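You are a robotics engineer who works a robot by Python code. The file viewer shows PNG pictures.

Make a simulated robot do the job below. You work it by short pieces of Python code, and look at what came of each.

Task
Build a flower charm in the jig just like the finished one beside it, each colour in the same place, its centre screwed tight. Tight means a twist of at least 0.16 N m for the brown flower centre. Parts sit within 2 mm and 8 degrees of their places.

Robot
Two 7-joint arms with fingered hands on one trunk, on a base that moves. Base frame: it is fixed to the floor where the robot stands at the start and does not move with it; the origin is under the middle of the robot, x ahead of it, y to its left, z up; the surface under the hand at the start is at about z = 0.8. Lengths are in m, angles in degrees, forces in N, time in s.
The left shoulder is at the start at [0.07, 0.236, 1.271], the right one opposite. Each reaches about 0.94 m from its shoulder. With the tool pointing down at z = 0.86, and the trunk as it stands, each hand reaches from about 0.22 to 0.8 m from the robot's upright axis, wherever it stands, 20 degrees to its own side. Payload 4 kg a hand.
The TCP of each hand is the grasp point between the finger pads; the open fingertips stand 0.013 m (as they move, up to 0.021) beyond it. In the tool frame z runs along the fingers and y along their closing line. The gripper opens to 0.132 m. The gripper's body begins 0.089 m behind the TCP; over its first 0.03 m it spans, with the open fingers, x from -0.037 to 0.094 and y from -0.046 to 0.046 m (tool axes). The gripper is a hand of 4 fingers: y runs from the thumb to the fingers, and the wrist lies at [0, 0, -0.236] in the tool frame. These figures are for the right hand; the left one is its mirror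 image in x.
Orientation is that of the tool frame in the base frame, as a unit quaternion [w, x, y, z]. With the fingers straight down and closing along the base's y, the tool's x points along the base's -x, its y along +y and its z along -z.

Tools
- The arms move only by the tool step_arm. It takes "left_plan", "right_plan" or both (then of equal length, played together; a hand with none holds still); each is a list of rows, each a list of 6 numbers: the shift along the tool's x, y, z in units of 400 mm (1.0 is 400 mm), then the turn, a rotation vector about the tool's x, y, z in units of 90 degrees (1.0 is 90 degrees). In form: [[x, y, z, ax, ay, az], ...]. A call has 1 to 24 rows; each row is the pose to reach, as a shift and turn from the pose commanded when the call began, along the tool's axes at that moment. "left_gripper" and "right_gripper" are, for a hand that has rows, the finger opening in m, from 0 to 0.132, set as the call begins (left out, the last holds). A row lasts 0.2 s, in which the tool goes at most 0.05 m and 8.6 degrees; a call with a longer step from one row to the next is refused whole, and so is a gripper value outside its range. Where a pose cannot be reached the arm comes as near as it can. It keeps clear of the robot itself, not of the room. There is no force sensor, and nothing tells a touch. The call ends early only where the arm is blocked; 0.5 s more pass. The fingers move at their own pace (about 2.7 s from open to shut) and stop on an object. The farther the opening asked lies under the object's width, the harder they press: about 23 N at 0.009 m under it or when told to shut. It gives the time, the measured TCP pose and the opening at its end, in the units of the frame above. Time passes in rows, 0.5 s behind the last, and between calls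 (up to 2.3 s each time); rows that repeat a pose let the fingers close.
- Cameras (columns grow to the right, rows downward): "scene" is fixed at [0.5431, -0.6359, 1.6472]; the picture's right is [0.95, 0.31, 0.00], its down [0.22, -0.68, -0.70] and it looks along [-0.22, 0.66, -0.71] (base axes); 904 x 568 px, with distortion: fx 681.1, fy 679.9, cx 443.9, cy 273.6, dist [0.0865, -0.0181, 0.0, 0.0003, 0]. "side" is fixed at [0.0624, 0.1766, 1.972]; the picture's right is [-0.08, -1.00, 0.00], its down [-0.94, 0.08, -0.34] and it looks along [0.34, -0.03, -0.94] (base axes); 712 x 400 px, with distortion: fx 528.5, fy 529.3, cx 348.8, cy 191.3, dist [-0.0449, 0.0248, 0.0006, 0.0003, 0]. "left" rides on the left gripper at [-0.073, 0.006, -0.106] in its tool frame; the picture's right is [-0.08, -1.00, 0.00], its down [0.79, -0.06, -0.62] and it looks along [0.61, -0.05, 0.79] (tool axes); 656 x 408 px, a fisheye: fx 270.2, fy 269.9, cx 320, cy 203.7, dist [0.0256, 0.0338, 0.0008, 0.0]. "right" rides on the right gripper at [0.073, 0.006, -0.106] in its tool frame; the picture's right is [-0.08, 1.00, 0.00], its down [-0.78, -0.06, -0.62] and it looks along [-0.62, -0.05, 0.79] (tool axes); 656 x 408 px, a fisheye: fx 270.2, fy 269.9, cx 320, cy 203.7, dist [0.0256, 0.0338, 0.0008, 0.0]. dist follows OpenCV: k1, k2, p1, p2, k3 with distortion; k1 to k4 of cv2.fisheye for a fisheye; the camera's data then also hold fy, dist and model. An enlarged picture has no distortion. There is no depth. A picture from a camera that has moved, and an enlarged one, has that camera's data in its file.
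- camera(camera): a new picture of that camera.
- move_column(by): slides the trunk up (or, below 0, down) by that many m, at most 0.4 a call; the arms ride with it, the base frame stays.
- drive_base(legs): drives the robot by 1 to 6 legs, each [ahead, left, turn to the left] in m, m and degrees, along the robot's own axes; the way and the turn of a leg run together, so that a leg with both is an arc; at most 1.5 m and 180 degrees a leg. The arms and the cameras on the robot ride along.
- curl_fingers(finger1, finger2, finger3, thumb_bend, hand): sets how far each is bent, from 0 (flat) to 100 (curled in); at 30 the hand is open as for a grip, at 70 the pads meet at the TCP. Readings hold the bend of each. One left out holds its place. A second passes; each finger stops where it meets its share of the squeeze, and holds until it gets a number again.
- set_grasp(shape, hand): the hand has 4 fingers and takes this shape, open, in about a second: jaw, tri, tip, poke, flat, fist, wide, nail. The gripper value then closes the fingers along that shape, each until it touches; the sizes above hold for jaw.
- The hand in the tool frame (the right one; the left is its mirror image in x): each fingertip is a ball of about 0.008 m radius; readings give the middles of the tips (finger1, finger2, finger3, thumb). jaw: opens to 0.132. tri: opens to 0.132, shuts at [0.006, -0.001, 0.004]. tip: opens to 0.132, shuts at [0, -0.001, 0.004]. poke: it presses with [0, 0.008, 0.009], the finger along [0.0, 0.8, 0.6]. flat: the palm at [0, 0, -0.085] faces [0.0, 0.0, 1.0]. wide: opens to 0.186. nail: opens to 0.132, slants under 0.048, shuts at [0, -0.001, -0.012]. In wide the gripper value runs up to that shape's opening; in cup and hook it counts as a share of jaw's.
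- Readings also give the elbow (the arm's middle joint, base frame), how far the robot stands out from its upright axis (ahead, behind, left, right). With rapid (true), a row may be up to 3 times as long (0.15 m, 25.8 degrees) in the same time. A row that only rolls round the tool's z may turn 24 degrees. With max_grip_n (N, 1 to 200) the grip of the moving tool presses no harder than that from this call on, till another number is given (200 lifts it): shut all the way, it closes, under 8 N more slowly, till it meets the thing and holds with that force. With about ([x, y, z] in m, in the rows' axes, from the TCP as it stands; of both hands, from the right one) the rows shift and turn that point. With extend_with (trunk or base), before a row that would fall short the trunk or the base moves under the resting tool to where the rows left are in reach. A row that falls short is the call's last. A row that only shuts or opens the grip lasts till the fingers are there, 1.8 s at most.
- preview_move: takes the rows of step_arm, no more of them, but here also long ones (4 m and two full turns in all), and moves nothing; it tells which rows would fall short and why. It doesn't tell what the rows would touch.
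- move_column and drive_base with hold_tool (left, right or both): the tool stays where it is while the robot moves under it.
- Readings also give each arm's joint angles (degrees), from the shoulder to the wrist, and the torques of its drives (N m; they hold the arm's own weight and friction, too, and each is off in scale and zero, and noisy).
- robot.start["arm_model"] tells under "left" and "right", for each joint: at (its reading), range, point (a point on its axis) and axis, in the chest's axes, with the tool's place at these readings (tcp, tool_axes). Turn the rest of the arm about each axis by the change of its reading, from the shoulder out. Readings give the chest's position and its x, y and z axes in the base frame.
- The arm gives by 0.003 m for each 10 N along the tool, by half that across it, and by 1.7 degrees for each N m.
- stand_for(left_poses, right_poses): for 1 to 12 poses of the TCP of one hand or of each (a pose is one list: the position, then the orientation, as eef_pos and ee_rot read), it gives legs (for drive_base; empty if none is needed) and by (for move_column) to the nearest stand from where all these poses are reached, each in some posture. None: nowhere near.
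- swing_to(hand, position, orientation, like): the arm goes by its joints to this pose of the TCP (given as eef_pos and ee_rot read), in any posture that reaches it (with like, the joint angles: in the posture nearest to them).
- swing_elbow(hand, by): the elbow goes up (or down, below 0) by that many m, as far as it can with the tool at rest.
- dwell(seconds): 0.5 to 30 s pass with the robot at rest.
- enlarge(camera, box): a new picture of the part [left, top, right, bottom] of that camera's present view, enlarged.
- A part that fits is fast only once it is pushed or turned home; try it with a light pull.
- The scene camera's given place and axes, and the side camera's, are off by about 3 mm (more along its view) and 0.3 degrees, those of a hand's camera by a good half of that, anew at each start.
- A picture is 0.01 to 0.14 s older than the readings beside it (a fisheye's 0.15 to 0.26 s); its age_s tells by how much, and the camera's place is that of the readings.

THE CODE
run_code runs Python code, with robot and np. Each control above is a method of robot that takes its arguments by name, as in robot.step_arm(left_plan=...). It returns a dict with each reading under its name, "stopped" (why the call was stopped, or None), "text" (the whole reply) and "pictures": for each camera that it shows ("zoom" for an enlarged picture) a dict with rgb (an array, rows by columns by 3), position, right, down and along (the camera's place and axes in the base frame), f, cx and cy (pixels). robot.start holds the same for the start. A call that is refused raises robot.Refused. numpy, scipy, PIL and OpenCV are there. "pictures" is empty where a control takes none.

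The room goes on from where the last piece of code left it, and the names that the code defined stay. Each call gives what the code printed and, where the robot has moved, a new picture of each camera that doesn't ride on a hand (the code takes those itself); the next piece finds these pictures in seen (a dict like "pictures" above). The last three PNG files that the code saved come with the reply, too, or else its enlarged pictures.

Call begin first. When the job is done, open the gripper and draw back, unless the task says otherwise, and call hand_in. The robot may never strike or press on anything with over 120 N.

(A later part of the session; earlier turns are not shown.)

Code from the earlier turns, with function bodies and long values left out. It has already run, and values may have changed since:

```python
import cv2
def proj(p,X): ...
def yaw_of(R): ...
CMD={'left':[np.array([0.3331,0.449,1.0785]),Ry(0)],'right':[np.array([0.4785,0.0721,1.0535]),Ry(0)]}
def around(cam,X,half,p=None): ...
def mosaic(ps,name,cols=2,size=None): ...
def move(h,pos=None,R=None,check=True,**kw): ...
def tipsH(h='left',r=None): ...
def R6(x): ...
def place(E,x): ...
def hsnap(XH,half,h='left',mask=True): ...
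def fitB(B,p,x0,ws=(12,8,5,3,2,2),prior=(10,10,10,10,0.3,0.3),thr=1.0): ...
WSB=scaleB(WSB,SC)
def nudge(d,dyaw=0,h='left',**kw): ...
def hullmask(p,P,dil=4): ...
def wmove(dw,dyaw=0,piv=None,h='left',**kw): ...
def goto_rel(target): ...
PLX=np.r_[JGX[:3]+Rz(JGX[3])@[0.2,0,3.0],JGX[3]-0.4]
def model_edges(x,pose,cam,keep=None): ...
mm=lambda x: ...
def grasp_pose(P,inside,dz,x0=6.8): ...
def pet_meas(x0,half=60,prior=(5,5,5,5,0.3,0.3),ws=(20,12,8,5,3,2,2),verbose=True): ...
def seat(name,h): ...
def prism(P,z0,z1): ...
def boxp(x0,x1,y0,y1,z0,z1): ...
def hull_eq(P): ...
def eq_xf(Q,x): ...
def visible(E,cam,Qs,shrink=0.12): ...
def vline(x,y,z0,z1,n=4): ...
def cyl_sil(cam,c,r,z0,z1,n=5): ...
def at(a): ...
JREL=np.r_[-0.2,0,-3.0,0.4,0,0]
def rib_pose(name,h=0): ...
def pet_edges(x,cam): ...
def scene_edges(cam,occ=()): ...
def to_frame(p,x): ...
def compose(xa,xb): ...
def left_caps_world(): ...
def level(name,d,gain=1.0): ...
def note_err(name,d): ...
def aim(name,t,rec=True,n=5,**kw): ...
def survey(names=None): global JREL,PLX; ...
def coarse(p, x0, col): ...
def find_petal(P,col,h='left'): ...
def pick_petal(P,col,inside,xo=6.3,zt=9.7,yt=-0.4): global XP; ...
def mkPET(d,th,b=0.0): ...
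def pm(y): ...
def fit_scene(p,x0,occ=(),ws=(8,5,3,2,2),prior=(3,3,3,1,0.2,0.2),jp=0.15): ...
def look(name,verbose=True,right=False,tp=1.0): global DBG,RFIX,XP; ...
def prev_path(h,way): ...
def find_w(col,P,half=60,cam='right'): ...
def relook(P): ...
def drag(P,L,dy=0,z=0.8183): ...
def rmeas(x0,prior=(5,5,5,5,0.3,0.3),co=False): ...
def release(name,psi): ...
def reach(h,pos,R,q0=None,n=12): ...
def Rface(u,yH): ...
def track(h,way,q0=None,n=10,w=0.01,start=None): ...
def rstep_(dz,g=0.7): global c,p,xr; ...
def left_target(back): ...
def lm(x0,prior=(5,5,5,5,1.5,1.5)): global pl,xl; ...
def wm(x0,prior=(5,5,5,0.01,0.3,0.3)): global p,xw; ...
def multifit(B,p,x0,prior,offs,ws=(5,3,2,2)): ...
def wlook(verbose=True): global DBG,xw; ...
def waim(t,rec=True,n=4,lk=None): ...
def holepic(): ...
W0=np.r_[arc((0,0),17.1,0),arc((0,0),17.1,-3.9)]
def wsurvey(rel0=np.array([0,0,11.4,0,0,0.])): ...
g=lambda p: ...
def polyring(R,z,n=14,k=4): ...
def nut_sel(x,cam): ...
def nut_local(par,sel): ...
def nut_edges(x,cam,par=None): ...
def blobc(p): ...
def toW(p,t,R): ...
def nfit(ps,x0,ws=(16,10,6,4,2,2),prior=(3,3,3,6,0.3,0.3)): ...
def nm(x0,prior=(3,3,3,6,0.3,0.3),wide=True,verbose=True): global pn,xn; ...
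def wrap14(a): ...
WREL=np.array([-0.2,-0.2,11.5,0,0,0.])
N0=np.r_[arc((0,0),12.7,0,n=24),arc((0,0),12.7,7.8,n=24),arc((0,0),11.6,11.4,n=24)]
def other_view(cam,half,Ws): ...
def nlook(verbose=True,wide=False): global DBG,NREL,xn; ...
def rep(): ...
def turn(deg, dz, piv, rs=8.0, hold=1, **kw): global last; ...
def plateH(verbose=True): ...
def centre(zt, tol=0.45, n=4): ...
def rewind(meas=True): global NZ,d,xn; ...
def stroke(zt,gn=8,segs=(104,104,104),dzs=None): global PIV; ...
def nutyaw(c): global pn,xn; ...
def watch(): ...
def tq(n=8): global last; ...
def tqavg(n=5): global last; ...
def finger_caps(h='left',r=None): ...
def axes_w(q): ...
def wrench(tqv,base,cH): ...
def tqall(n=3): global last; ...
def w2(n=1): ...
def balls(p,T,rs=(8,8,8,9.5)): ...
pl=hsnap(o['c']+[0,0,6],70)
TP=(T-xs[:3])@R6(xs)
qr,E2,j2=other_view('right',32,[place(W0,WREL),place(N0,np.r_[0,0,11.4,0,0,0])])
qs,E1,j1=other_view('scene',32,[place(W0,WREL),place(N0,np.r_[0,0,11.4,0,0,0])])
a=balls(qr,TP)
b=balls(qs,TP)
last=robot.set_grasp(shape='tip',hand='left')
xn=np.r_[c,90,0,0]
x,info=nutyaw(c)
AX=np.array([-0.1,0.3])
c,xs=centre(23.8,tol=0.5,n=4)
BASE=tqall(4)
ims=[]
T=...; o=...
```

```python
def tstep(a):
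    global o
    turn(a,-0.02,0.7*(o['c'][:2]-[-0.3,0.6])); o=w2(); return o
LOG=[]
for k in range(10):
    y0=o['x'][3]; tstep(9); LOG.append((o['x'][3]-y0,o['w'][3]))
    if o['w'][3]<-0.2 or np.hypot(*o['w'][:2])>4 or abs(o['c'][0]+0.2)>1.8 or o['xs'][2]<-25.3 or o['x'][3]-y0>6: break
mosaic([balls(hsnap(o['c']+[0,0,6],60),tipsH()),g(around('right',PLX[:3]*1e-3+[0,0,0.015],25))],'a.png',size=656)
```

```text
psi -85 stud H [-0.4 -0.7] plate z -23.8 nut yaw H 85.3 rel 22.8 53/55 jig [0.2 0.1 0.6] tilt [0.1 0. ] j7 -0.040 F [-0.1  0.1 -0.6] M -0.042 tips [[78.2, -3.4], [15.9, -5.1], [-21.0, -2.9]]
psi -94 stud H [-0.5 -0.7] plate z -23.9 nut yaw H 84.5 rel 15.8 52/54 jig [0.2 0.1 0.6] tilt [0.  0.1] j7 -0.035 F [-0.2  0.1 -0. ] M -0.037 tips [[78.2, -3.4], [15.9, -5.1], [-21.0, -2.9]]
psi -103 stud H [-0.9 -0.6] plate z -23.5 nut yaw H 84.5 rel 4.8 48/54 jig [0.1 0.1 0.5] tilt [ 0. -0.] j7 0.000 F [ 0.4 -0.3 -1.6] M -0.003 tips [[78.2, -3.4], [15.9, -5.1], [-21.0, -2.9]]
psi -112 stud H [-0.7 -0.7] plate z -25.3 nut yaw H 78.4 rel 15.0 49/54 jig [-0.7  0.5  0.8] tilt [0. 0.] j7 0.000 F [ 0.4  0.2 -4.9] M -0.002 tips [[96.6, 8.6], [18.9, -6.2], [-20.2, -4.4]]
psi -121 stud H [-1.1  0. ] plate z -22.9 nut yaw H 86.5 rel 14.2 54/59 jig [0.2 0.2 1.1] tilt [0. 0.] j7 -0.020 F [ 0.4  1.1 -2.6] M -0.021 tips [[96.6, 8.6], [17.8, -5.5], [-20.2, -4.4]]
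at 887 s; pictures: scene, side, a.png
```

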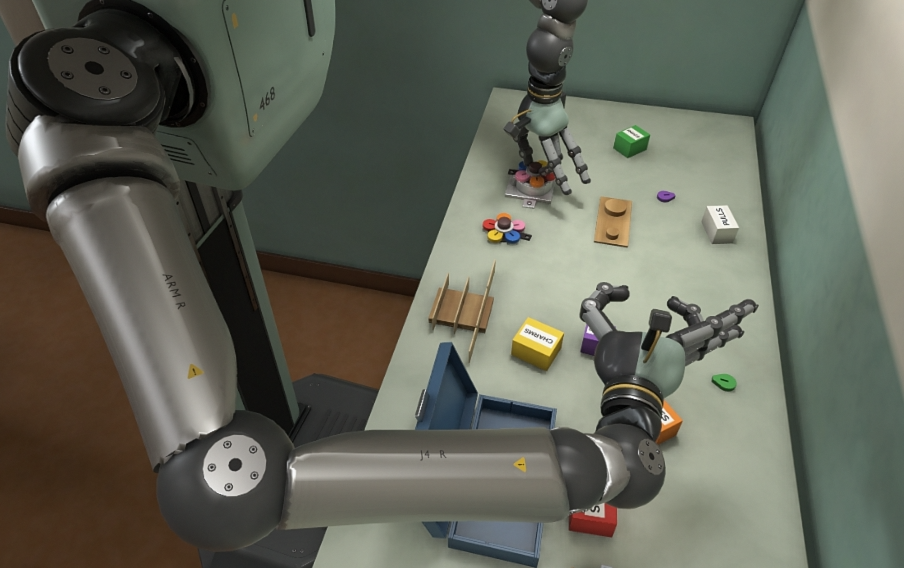

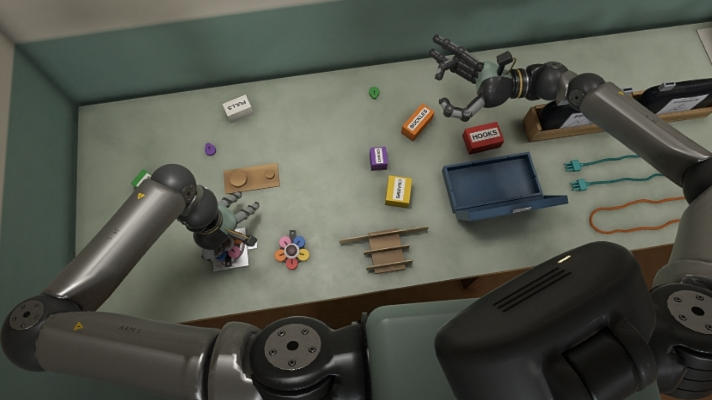

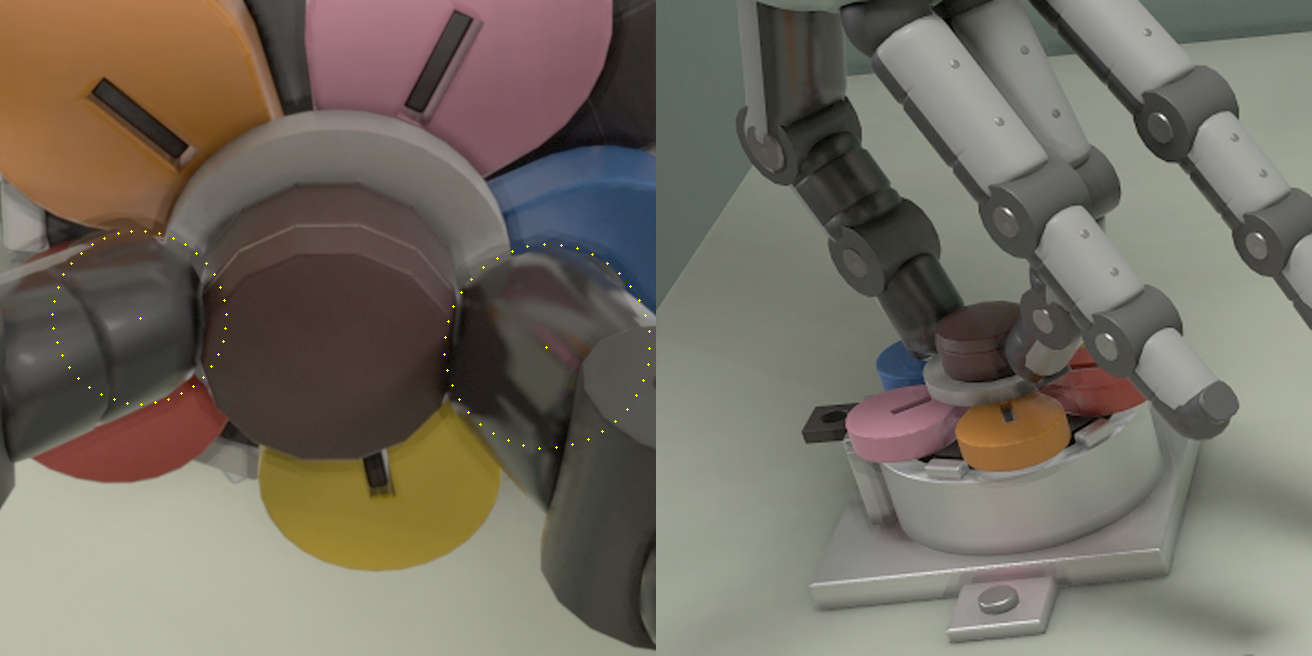

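```python
print(last['left_finger_gap'],last['left_bend'],CMD['left'][0],last['left_eef_pos'])
move('left',grip=0.034,hold=4,verbose=False)
c,xs,pw,Es=plateH(); x,info=nutyaw(c); print('rel',(x[3]-xs[3])%(360/14))
turn(-wrap14(x[3]-87)-2*25.714,0,[0,0],rs=15); xn[3]=87
c,xs=centre(23.6,tol=0.5,n=4); BASE=tqall(2)
move('left',grip=0.0165,max_grip_n=200,hold=7,verbose=False); o=w2(); print('   gap',last['left_finger_gap'],last['left_bend'])
for k in range(8):
    y0=o['x'][3]; tstep(9); print('   gap',last['left_finger_gap'],last['left_bend'])
    if o['w'][3]<-0.2 or np.hypot(*o['w'][:2])>4 or abs(o['c'][0]+0.2)>1.8 or o['xs'][2]<-25.5 or o['x'][3]-y0>6: break
mosaic([balls(hsnap(o['c']+[0,0,6],60),tipsH()),g(around('right',PLX[:3]*1e-3+[0,0,0.015],25))],'a.png',size=656)
```

```text
0.0195 [5.0, 64.0, 3.0, 64.0] [0.3727 0.421  0.859 ] [0.3732, 0.4226, 0.8578]
psi -121 nut bottom in H [ -0.9   -0.26 -10.86] tilt [-0.09 -0.03] jig [0.38 0.15 0.59] 287 348
rel 8.544560272141759
psi -75 nut bottom in H [ -1.62   1.33 -12.08] tilt [-0.03  0.03] jig [0.07 0.19 0.47] 257 357
psi -75 nut bottom in H [ -0.91  -0.14 -12.06] tilt [-0.03  0.04] jig [0.05 0.21 0.38] 276 362
psi -75 nut bottom in H [  0.33  -0.64 -12.19] tilt [-0.03  0.01] jig [0.05 0.11 0.55] 278 369
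psi -75 nut bottom in H [ -0.42   0.32 -12.25] tilt [-0.02  0.02] jig [0.06 0.16 0.45] 273 364
   cmd [372.3 422.8 859.2] [0.3728, 0.4229, 0.8579] 0.0338 [9.38, 6.78, 9.98, -0.39, -0.03, -0.05, -0.02] t 894.8
psi -75 stud H [-0.5  0.6] plate z -24.8 nut yaw H 85.7 rel 7.5 51/52 jig [-0.1  0.2  0.6] tilt [0. 0.] j7 -0.070 F [ 0.1  1.3 -8.5] M -0.063 tips [[98.1, 8.0], [16.5, -5.2], [-18.4, -2.7]]
   gap 0.0177 [6.0, 64.0, 6.0, 65.0]
psi -84 stud H [0.4 0.8] plate z -24.9 nut yaw H 86.8 rel 25.6 45/50 jig [-0.1  0.2  0.9] tilt [0. 0.] j7 -0.035 F [ 0.2  0.4 -5.4] M -0.028 tips [[94.6, 6.4], [15.6, -4.1], [-16.3, -2.7]]
   gap 0.018 [8.0, 66.0, 7.0, 65.0]
psi -93 stud H [0.9 0.7] plate z -24.9 nut yaw H 89.0 rel 19.2 46/52 jig [0.2 0.2 1.6] tilt [0.  0.1] j7 -0.060 F [ 0.3  1.3 -7.8] M -0.054 tips [[94.7, 6.3], [15.8, -5.4], [-17.2, -3.5]]
   gap 0.0166 [7.0, 65.0, 7.0, 65.0]
psi -102 stud H [0.9 0.4] plate z -24.9 nut yaw H 88.2 rel 9.4 49/52 jig [0.1 0.2 1.6] tilt [-0.   0.1] j7 0.000 F [ 0.6  0.6 -7.7] M 0.006 tips [[96.8, 7.2], [14.7, -4.9], [-16.8, -2.9]]
   gap 0.0161 [6.0, 66.0, 9.0, 65.0]
psi -111 stud H [0.1 1.2] plate z -25.7 nut yaw H 89.8 rel 2.1 48/55 jig [-0.1  0.3  1.4] tilt [-0.   0.1] j7 0.035 F [ 0.8  0.2 -5.2] M 0.043 tips [[96.5, 7.4], [17.2, -5.0], [-17.0, -4.1]]
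   gap 0.0161 [6.0, 65.0, 4.0, 65.0]
at 911 s; pictures: scene, side, a.png
```

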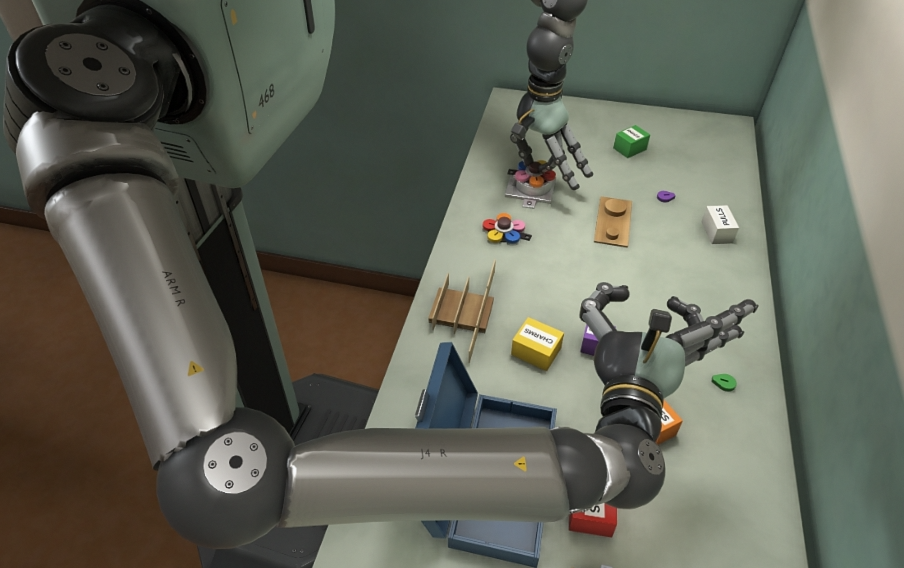

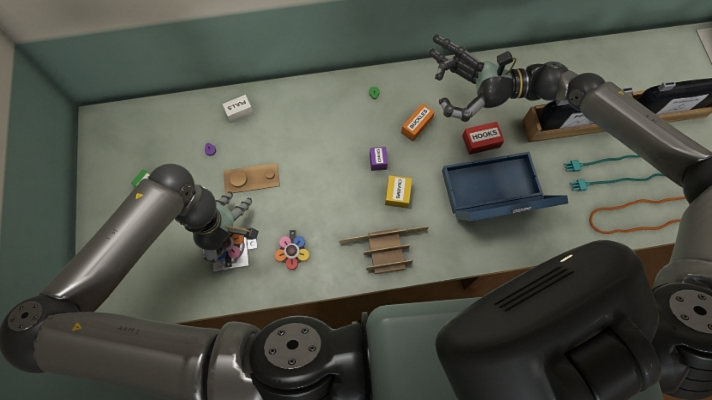

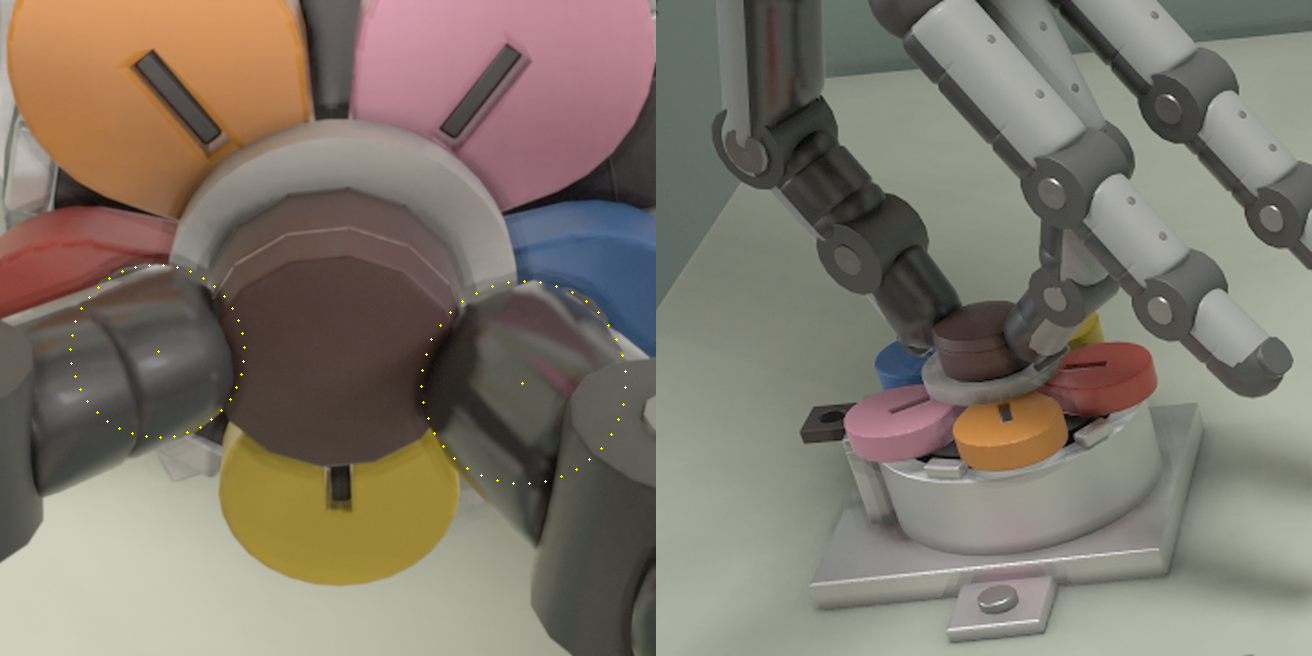

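```python
wmove([0,0,1.5],step=0.002,hold=6,grip=0.042)
def heights(ret=True):
    global xn
    c,xs,pw,Es=plateH(False); xn=np.r_[c,xn[3],0,0]; nutyaw(c); d=nlook(wide=False); ql,qr,qs=DBG['raw']; ql=to_frame(ql,DBG['xs'][:6])
    ps=[]
    for q in (ql,qr,qs):
        q=dict(q); q['mask']=q['mask']|hullmask(q,place(N0,NREL),4); q.pop('_g',None); ps.append(q)
    w,i3=fitB(WSB,ps,WREL,ws=(6,4,3,2,2),prior=(2,2,2,0.01,2,2)); print('   washer',np.round(w,2),i3['inl'],i3['n'],'nut',np.round(NREL,2),'rel %.1f'%(NREL[3]%(360/14)))
    return w
wmove([0,0,15],step=0.006,hold=0,grip=0.06); turn(-(280-yaw_of(CMD['left'][1])%360),0,[0,0],rs=15,hold=3)
w=heights(); ims=DBG['ims']
a=around('scene',PLX[:3]*1e-3+[0.004,0.005,0.012],20); b=around('scene',np.array([0.352,0.286,0.819]),22)
mosaic([ims[1],ims[2],g(a),g(b)],'a.png',size=656)
```

```text
left [-0.08  0.13 11.24  0.07 -0.02] joint [-0.08  0.08 11.24  0.27  0.56] yaw -179.6 | inl 373 249 229 198 244 xn [ -0.5  -0.8 -29.6  82.3   0.    0.1] jig [-0.3  0.2  1.5]
   washer [ 0.77  0.01 11.46 -0.   -0.47 -0.42] 201 212 nut [   0.07   -0.09   11.24 -179.57   -0.54    0.32] rel 0.4
at 915 s; pictures: scene, side, a.png
```

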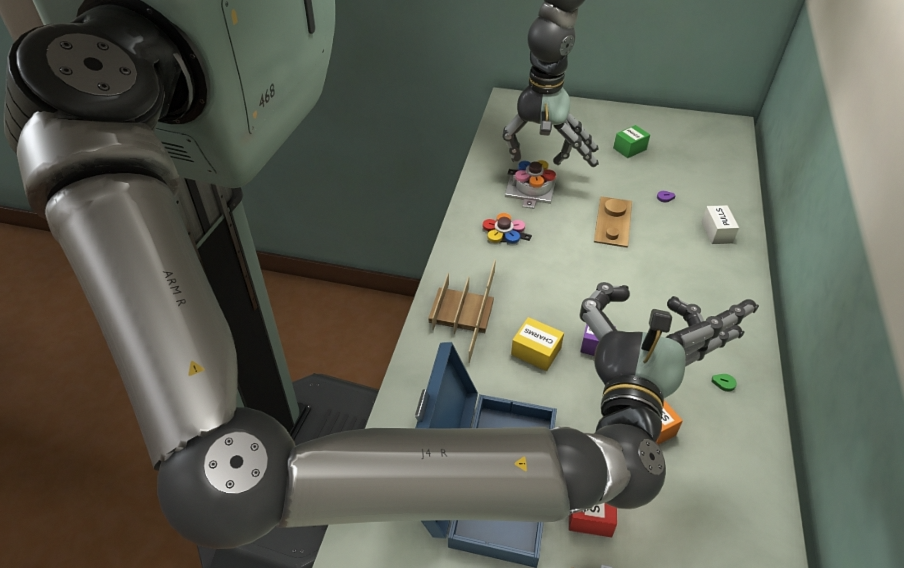

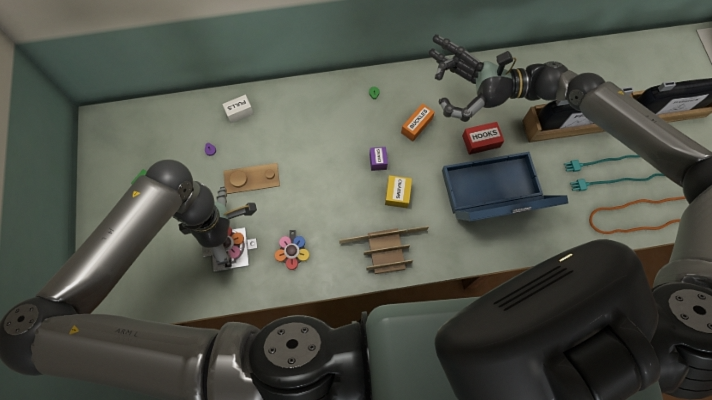

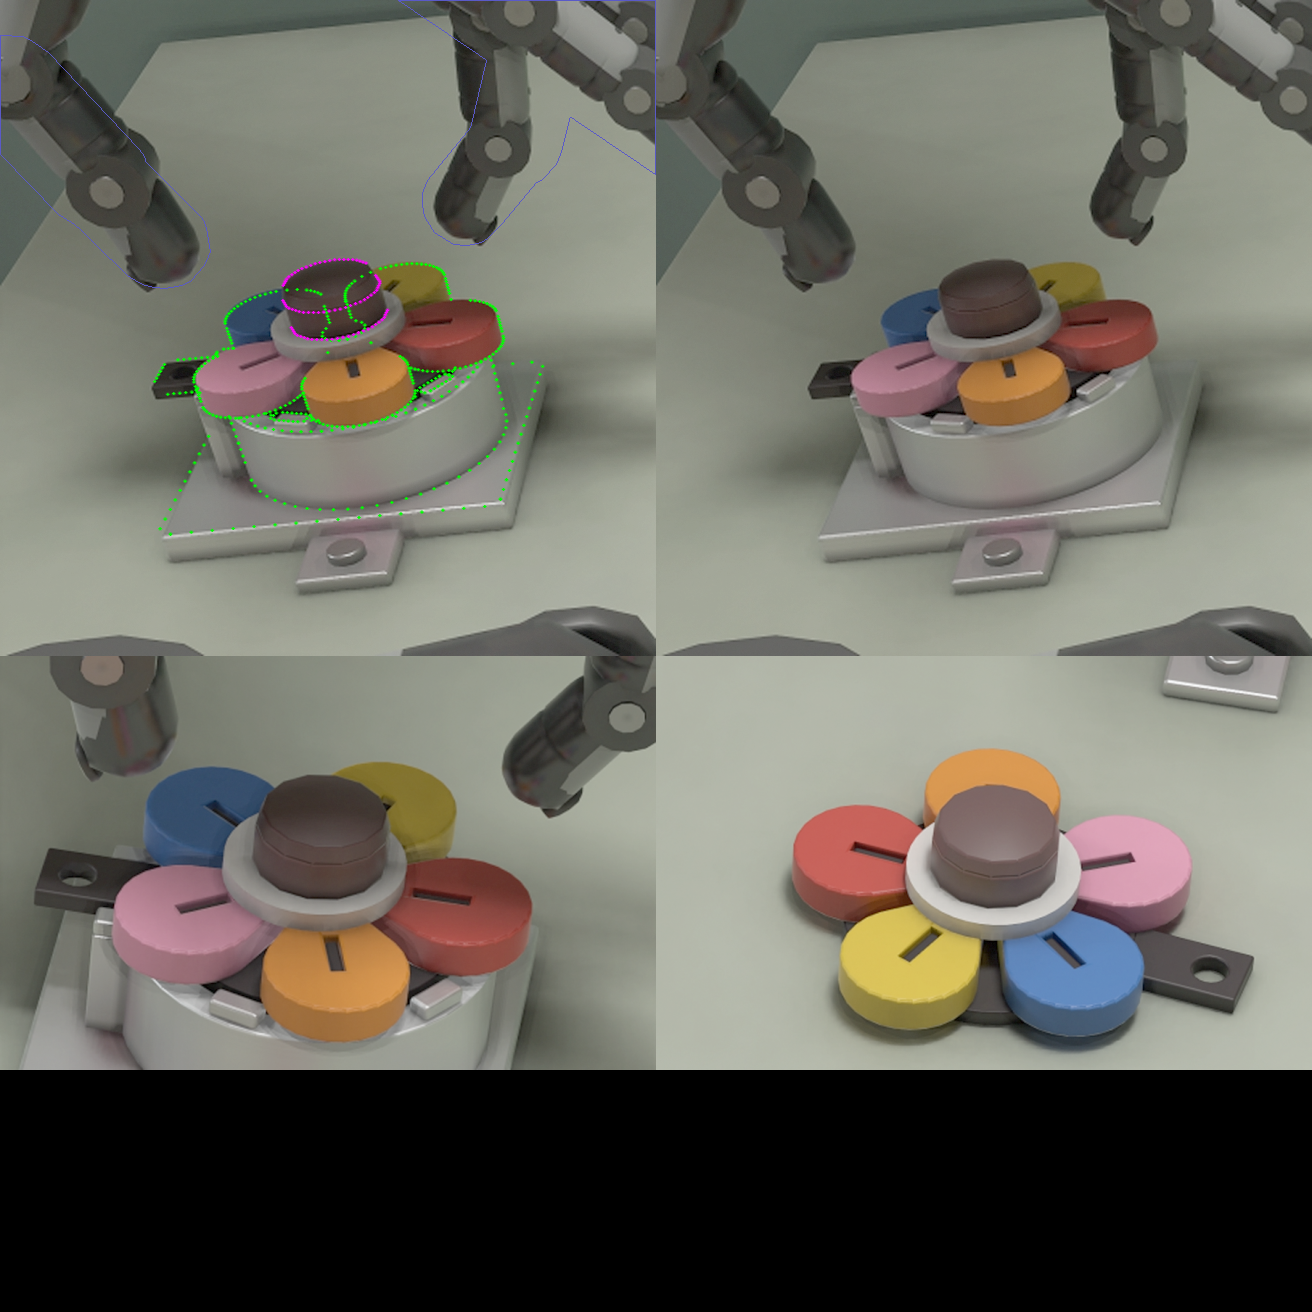

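```python
move('left',grip=0.040,hold=5,verbose=False)
c,xs,pw,Es=plateH(False); x,info=nutyaw(c); turn(-wrap14(x[3]-90),0,[0,0]); xn[3]=90
c,xs,pw,Es=plateH(); nudge([c[0]-AX[0],c[1]-AX[1],xs[2]+30],step=0.008,hold=2)
c,xs=centre(24.4,tol=0.5,n=4); BASE=tqall(2)
def sv(): return [around('scene',PLX[:3]*1e-3+[0.004,0.005,0.012],20),around('right',PLX[:3]*1e-3+[0,0,0.005],30)]
A0=sv()
move('left',grip=0.0,max_grip_n=6,hold=9,verbose=False); o=w2(); print('   gap',last['left_finger_gap'],last['left_bend'])
A1=sv()
wmove([0,0,2.5],step=0.001,hold=2); o=w2(); print('   gap',last['left_finger_gap'],last['left_bend'],last['left_eef_pos'])
A2=sv()
mosaic([g(A1[0]),g(A2[0]),g(A1[1]),g(A2[1])],'a.png',size=656)
```

```text
psi -88 nut bottom in H [ -0.35  -1.01 -29.78] tilt [0.02 0.02] jig [-0.35  0.26  1.31] 316 421
psi -88 nut bottom in H [ -0.73   0.47 -18.89] tilt [0.01 0.04] jig [-0.27  0.27  1.44] 282 374
psi -88 nut bottom in H [  0.64   0.96 -12.34] tilt [-0.01  0.04] jig [-0.34  0.35  1.3 ] 271 370
psi -88 nut bottom in H [ -0.1    0.75 -12.43] tilt [-0.01  0.03] jig [-0.19  0.29  1.49] 275 359
psi -88 nut bottom in H [ -0.04   0.58 -12.51] tilt [-0.01  0.04] jig [-0.19  0.27  1.43] 266 361
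   cmd [372.3 423.1 859.4] [0.3728, 0.4224, 0.8583] 0.0398 [9.49, 7.66, 9.94, -0.43, -0.02, -0.03, 0.0] t 921.4
psi -88 stud H [0.2 0.6] plate z -24.0 nut yaw H 90.2 rel 0.3 54/59 jig [-0.3  0.3  1.3] tilt [-0.   0.1] j7 0.000 F [ 0.4  0.  -0.1] M 0.007 tips [[83.9, -1.9], [18.2, -5.5], [-19.7, -2.8]]
   gap 0.021 [18.0, 64.0, 27.0, 63.0]
psi -88 stud H [0.4 0.8] plate z -24.5 nut yaw H 91.8 rel 1.6 43/60 jig [0.1 1.  1. ] tilt [0.  0.1] j7 -0.015 F [-0.  -0.1  0.1] M -0.008 tips [[83.9, -1.9], [18.2, -5.5], [-19.7, -2.8]]
   gap 0.0208 [18.0, 64.0, 27.0, 63.0] [0.3725, 0.4231, 0.8627]
at 927 s; pictures: scene, side, a.png
```

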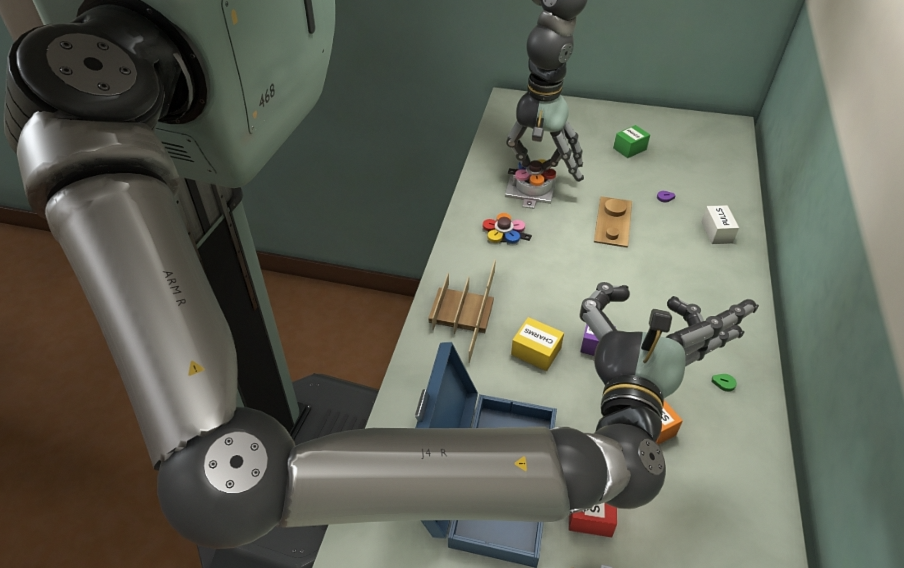

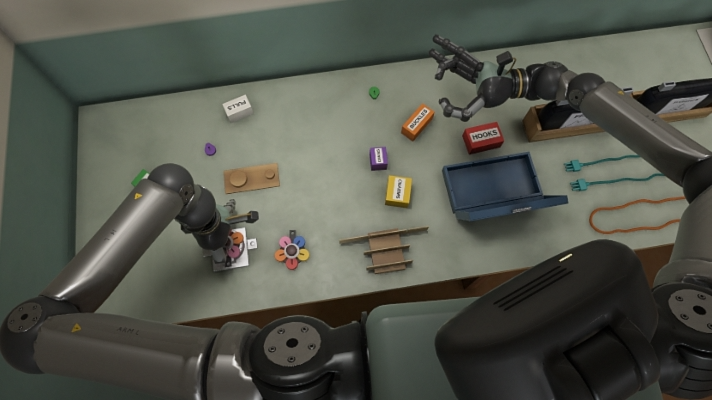

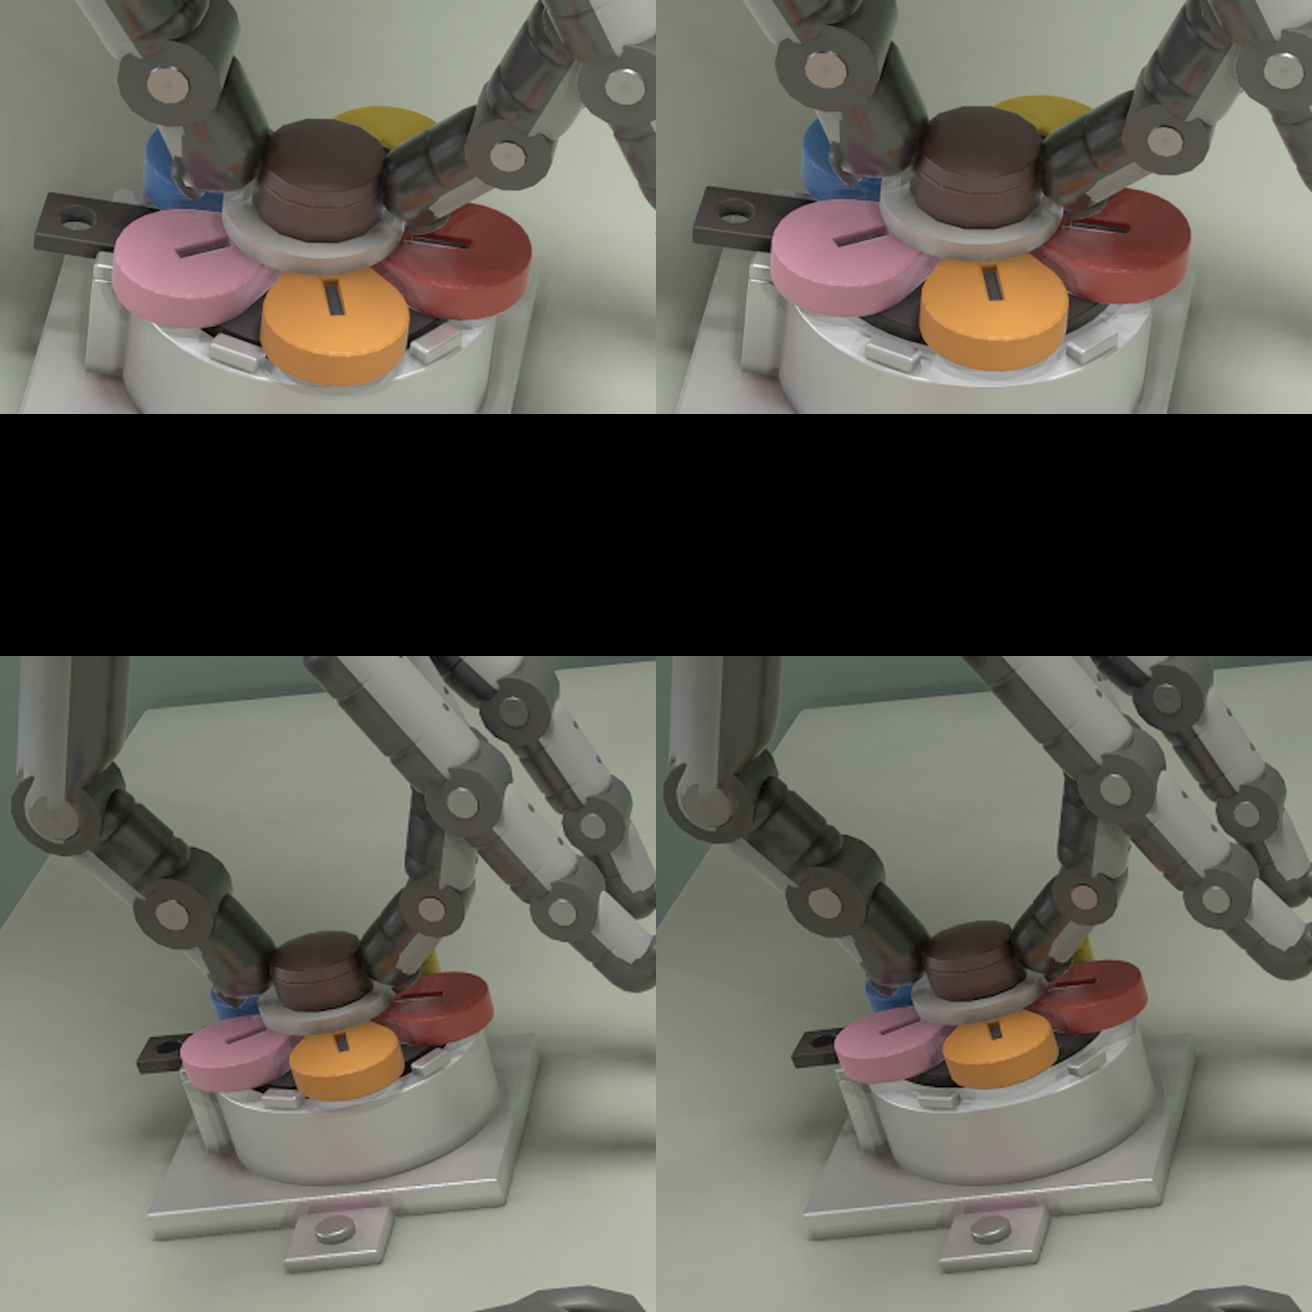

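```python
wmove([0,0,-1.6],step=0.0008,hold=2); print(last['left_eef_pos'])
wmove([0,0,-1.4],step=0.0008,hold=2); o=w2(); print('   gap',last['left_finger_gap'],last['left_bend'],last['left_eef_pos'])
A3=sv()
mosaic([g(A1[0]),g(A3[0]),g(A1[1]),g(A3[1])],'a.png',size=656)
```

```text
[0.3728, 0.4241, 0.8598]
psi -88 stud H [0.3 0.4] plate z -24.0 nut yaw H 90.1 rel 25.6 54/59 jig [0.1 0.5 1.1] tilt [-0.   0.1] j7 -0.010 F [ 0.4  0.1 -0.6] M -0.003 tips [[83.9, -1.9], [18.2, -5.5], [-19.7, -2.8]]
   gap 0.0208 [18.0, 64.0, 27.0, 63.0] [0.3732, 0.4241, 0.8585]
at 930 s; pictures: scene, side, a.png
```

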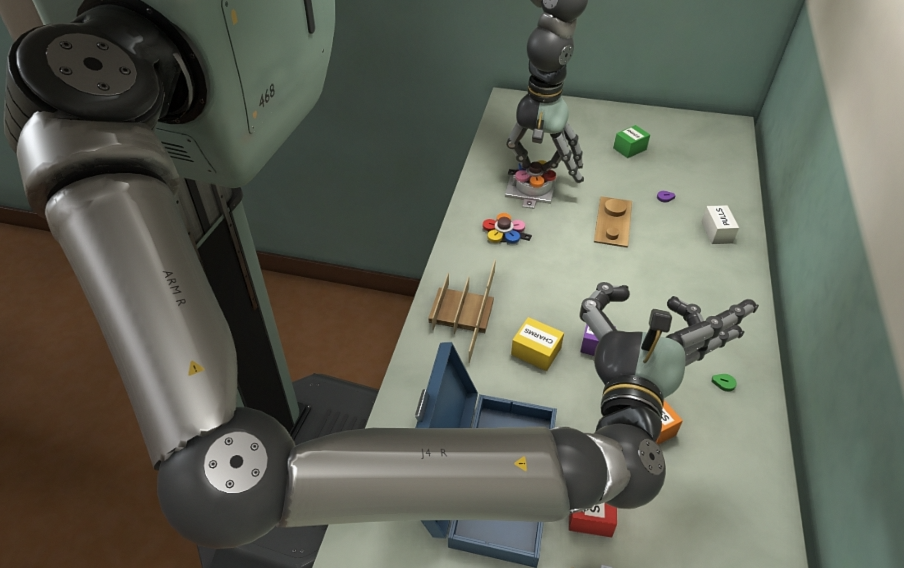

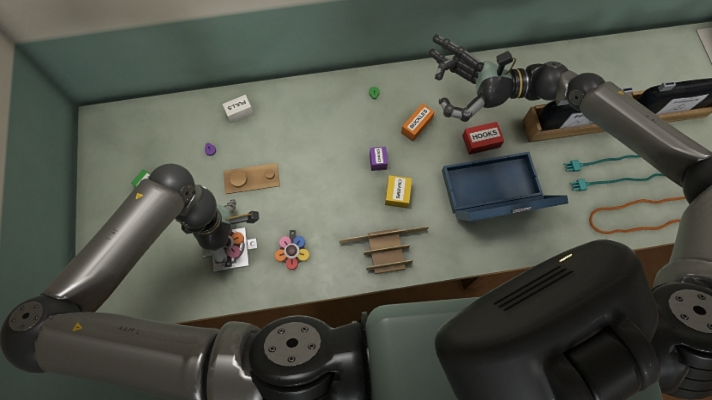

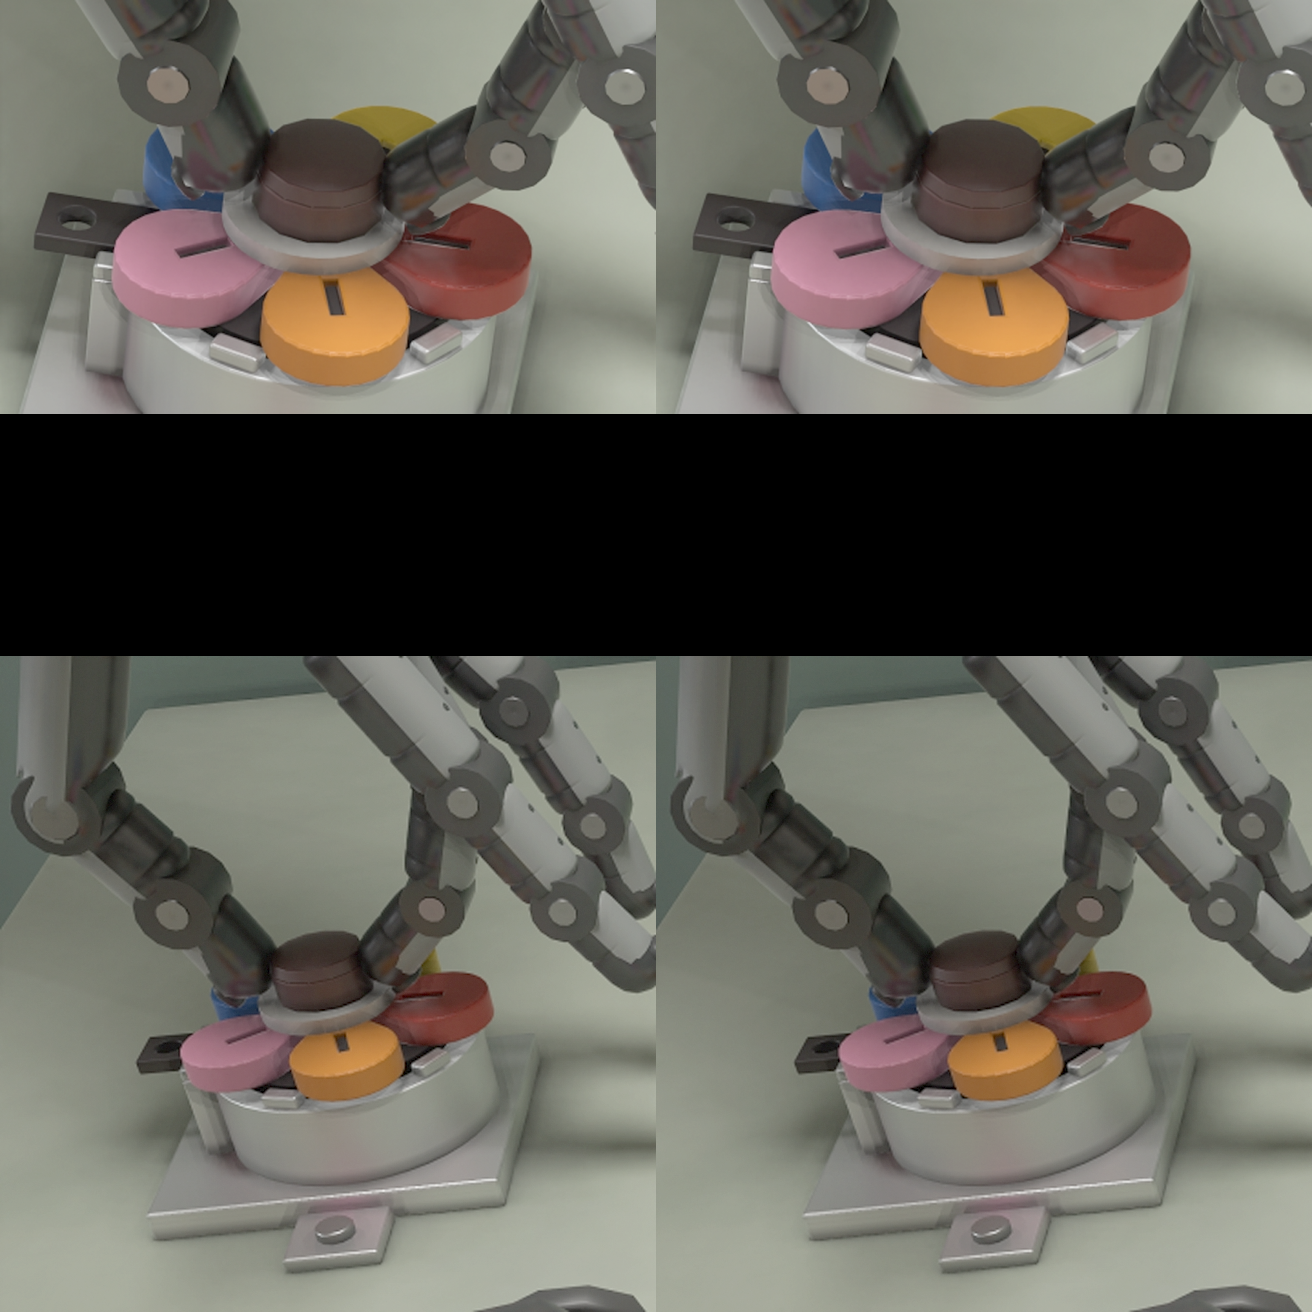

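```python
move('left',grip=0.0,max_grip_n=10,hold=3,verbose=False); o=w2(); print('   gap',last['left_finger_gap'],last['left_bend'])
for k in range(10):
    y0=o['x'][3]; tstep(9); print('   gap',last['left_finger_gap'],last['left_bend'],last['left_eef_pos'][2])
    if o['w'][3]<-0.2 or np.hypot(*o['w'][:2])>4 or abs(o['c'][0]+0.2)>1.8 or o['xs'][2]<-25.5 or o['x'][3]-y0>6: break
mosaic([balls(hsnap(o['c']+[0,0,6],60),tipsH()),g(around('right',PLX[:3]*1e-3+[0,0,0.015],25))],'a.png',size=656)
```

```text
psi -88 stud H [0.5 0.5] plate z -23.9 nut yaw H 90.0 rel 25.6 51/56 jig [0.1 0.3 1. ] tilt [-0.  0.] j7 0.025 F [ 0.5  0.2 -0.1] M 0.032 tips [[88.8, 1.4], [17.8, -5.1], [-19.7, -3.2]]
   gap 0.0205 [14.0, 64.0, 25.0, 64.0]
psi -97 stud H [-0.1 -0.4] plate z -25.5 nut yaw H 81.3 rel 6.1 48/49 jig [-0.1  0.3 -0. ] tilt [-0.1  0.1] j7 -0.025 F [-0.2  0.7 -6. ] M -0.018 tips [[81.1, -1.5], [12.9, -3.6], [-15.6, -2.2]]
   gap 0.0158 [22.0, 68.0, 26.0, 65.0] 0.8604
at 933 s; pictures: scene, side, a.png
```

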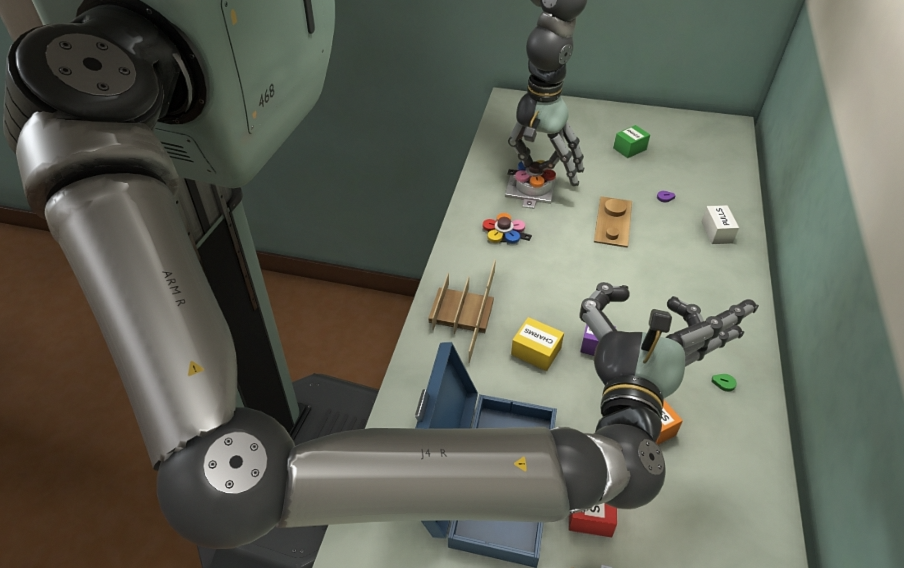

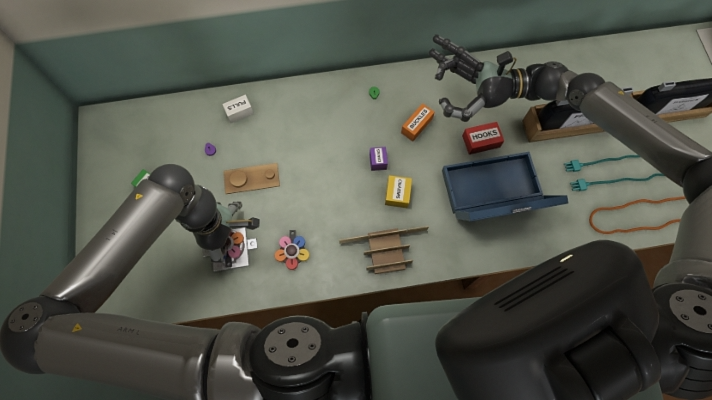

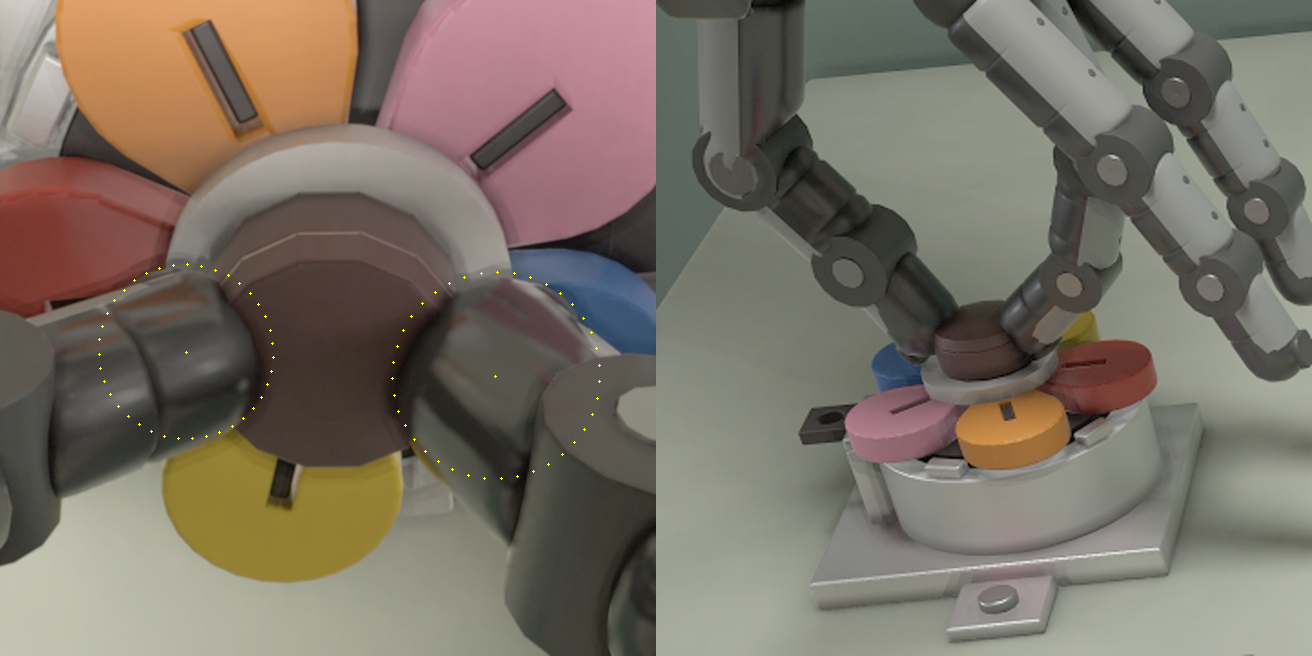

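```python
def regrip(back=0,zt=24.0,gn=6,yaw=90,g0=0.040):
    global BASE,o,xn
    wmove([0,0,1.0],step=0.002,hold=6,grip=g0)
    c,xs,pw,Es=plateH(False); x,info=nutyaw(c); print('released: rel %.1f'%((x[3]-xs[3])%(360/14)),info['inl'],info['n'])
    a=-wrap14(x[3]-yaw)-back*360/14
    if abs(a)>1: turn(a,0,[0,0],rs=15)
    xn[3]=yaw
    c,xs=centre(zt,tol=0.5,n=5); BASE=tqall(2)
    move('left',grip=0.0,max_grip_n=gn,hold=9,verbose=False); o=w2(); print('   gap',last['left_finger_gap'],last['left_bend'])
def run(n,a=9,lim=-0.2):
    for k in range(n):
        y0=o['x'][3]; tstep(a); T=tipsH()
        if o['w'][3]<lim or np.hypot(*o['w'][:2])>4 or abs(o['c'][0]-AX[0])>2.0 or o['xs'][2]<-25.5 or abs(o['x'][3]-y0)>0.65*a or T[1,1]-T[3,1]<33: break
    print('steps',k+1,'gap',last['left_finger_gap'],last['left_bend'])
    mosaic([balls(hsnap(o['c']+[0,0,6],60),tipsH()),g(around('right',PLX[:3]*1e-3+[0,0,0.015],25))],'a.png',size=656)
regrip(back=1); run(16)
```

```text
released: rel 6.9 58 76
psi -79 nut bottom in H [  0.41  -0.81 -12.67] tilt [-0.03 -0.01] jig [-0.22  0.08 -0.21] 255 370
psi -79 nut bottom in H [ -0.41  -0.01 -13.8 ] tilt [-0.05  0.02] jig [-0.29  0.2  -0.12] 277 363
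psi -79 nut bottom in H [ -0.43  -0.05 -12.95] tilt [-0.05  0.02] jig [-0.32  0.24 -0.18] 284 365
   cmd [371.1 422.5 859. ] [0.3733, 0.4229, 0.8593] 0.0398 [9.32, 6.45, 9.92, -0.38, -0.01, -0.05, -0.03] t 937.8
psi -79 stud H [-0.6 -0.7] plate z -24.2 nut yaw H 90.8 rel 7.1 52/59 jig [-1.   0.5 -0.5] tilt [-0.1  0. ] j7 -0.010 F [ 0.2 -0.2  0.2] M 0.006 tips [[77.6, -4.2], [16.4, -5.3], [-21.2, -3.1]]
   gap 0.0224 [27.0, 65.0, 26.0, 62.0]
psi -88 stud H [-0.4 -0.9] plate z -23.9 nut yaw H 97.9 rel 6.5 50/55 jig [-1.   0.5  0.4] tilt [-0.   0.1] j7 -0.020 F [-0.4 -0.3  0.2] M -0.003 tips [[77.6, -4.2], [15.4, -4.7], [-21.2, -3.1]]
steps 1 gap 0.022 [27.0, 65.0, 26.0, 62.0]
at 944 s; pictures: scene, side, a.png
```

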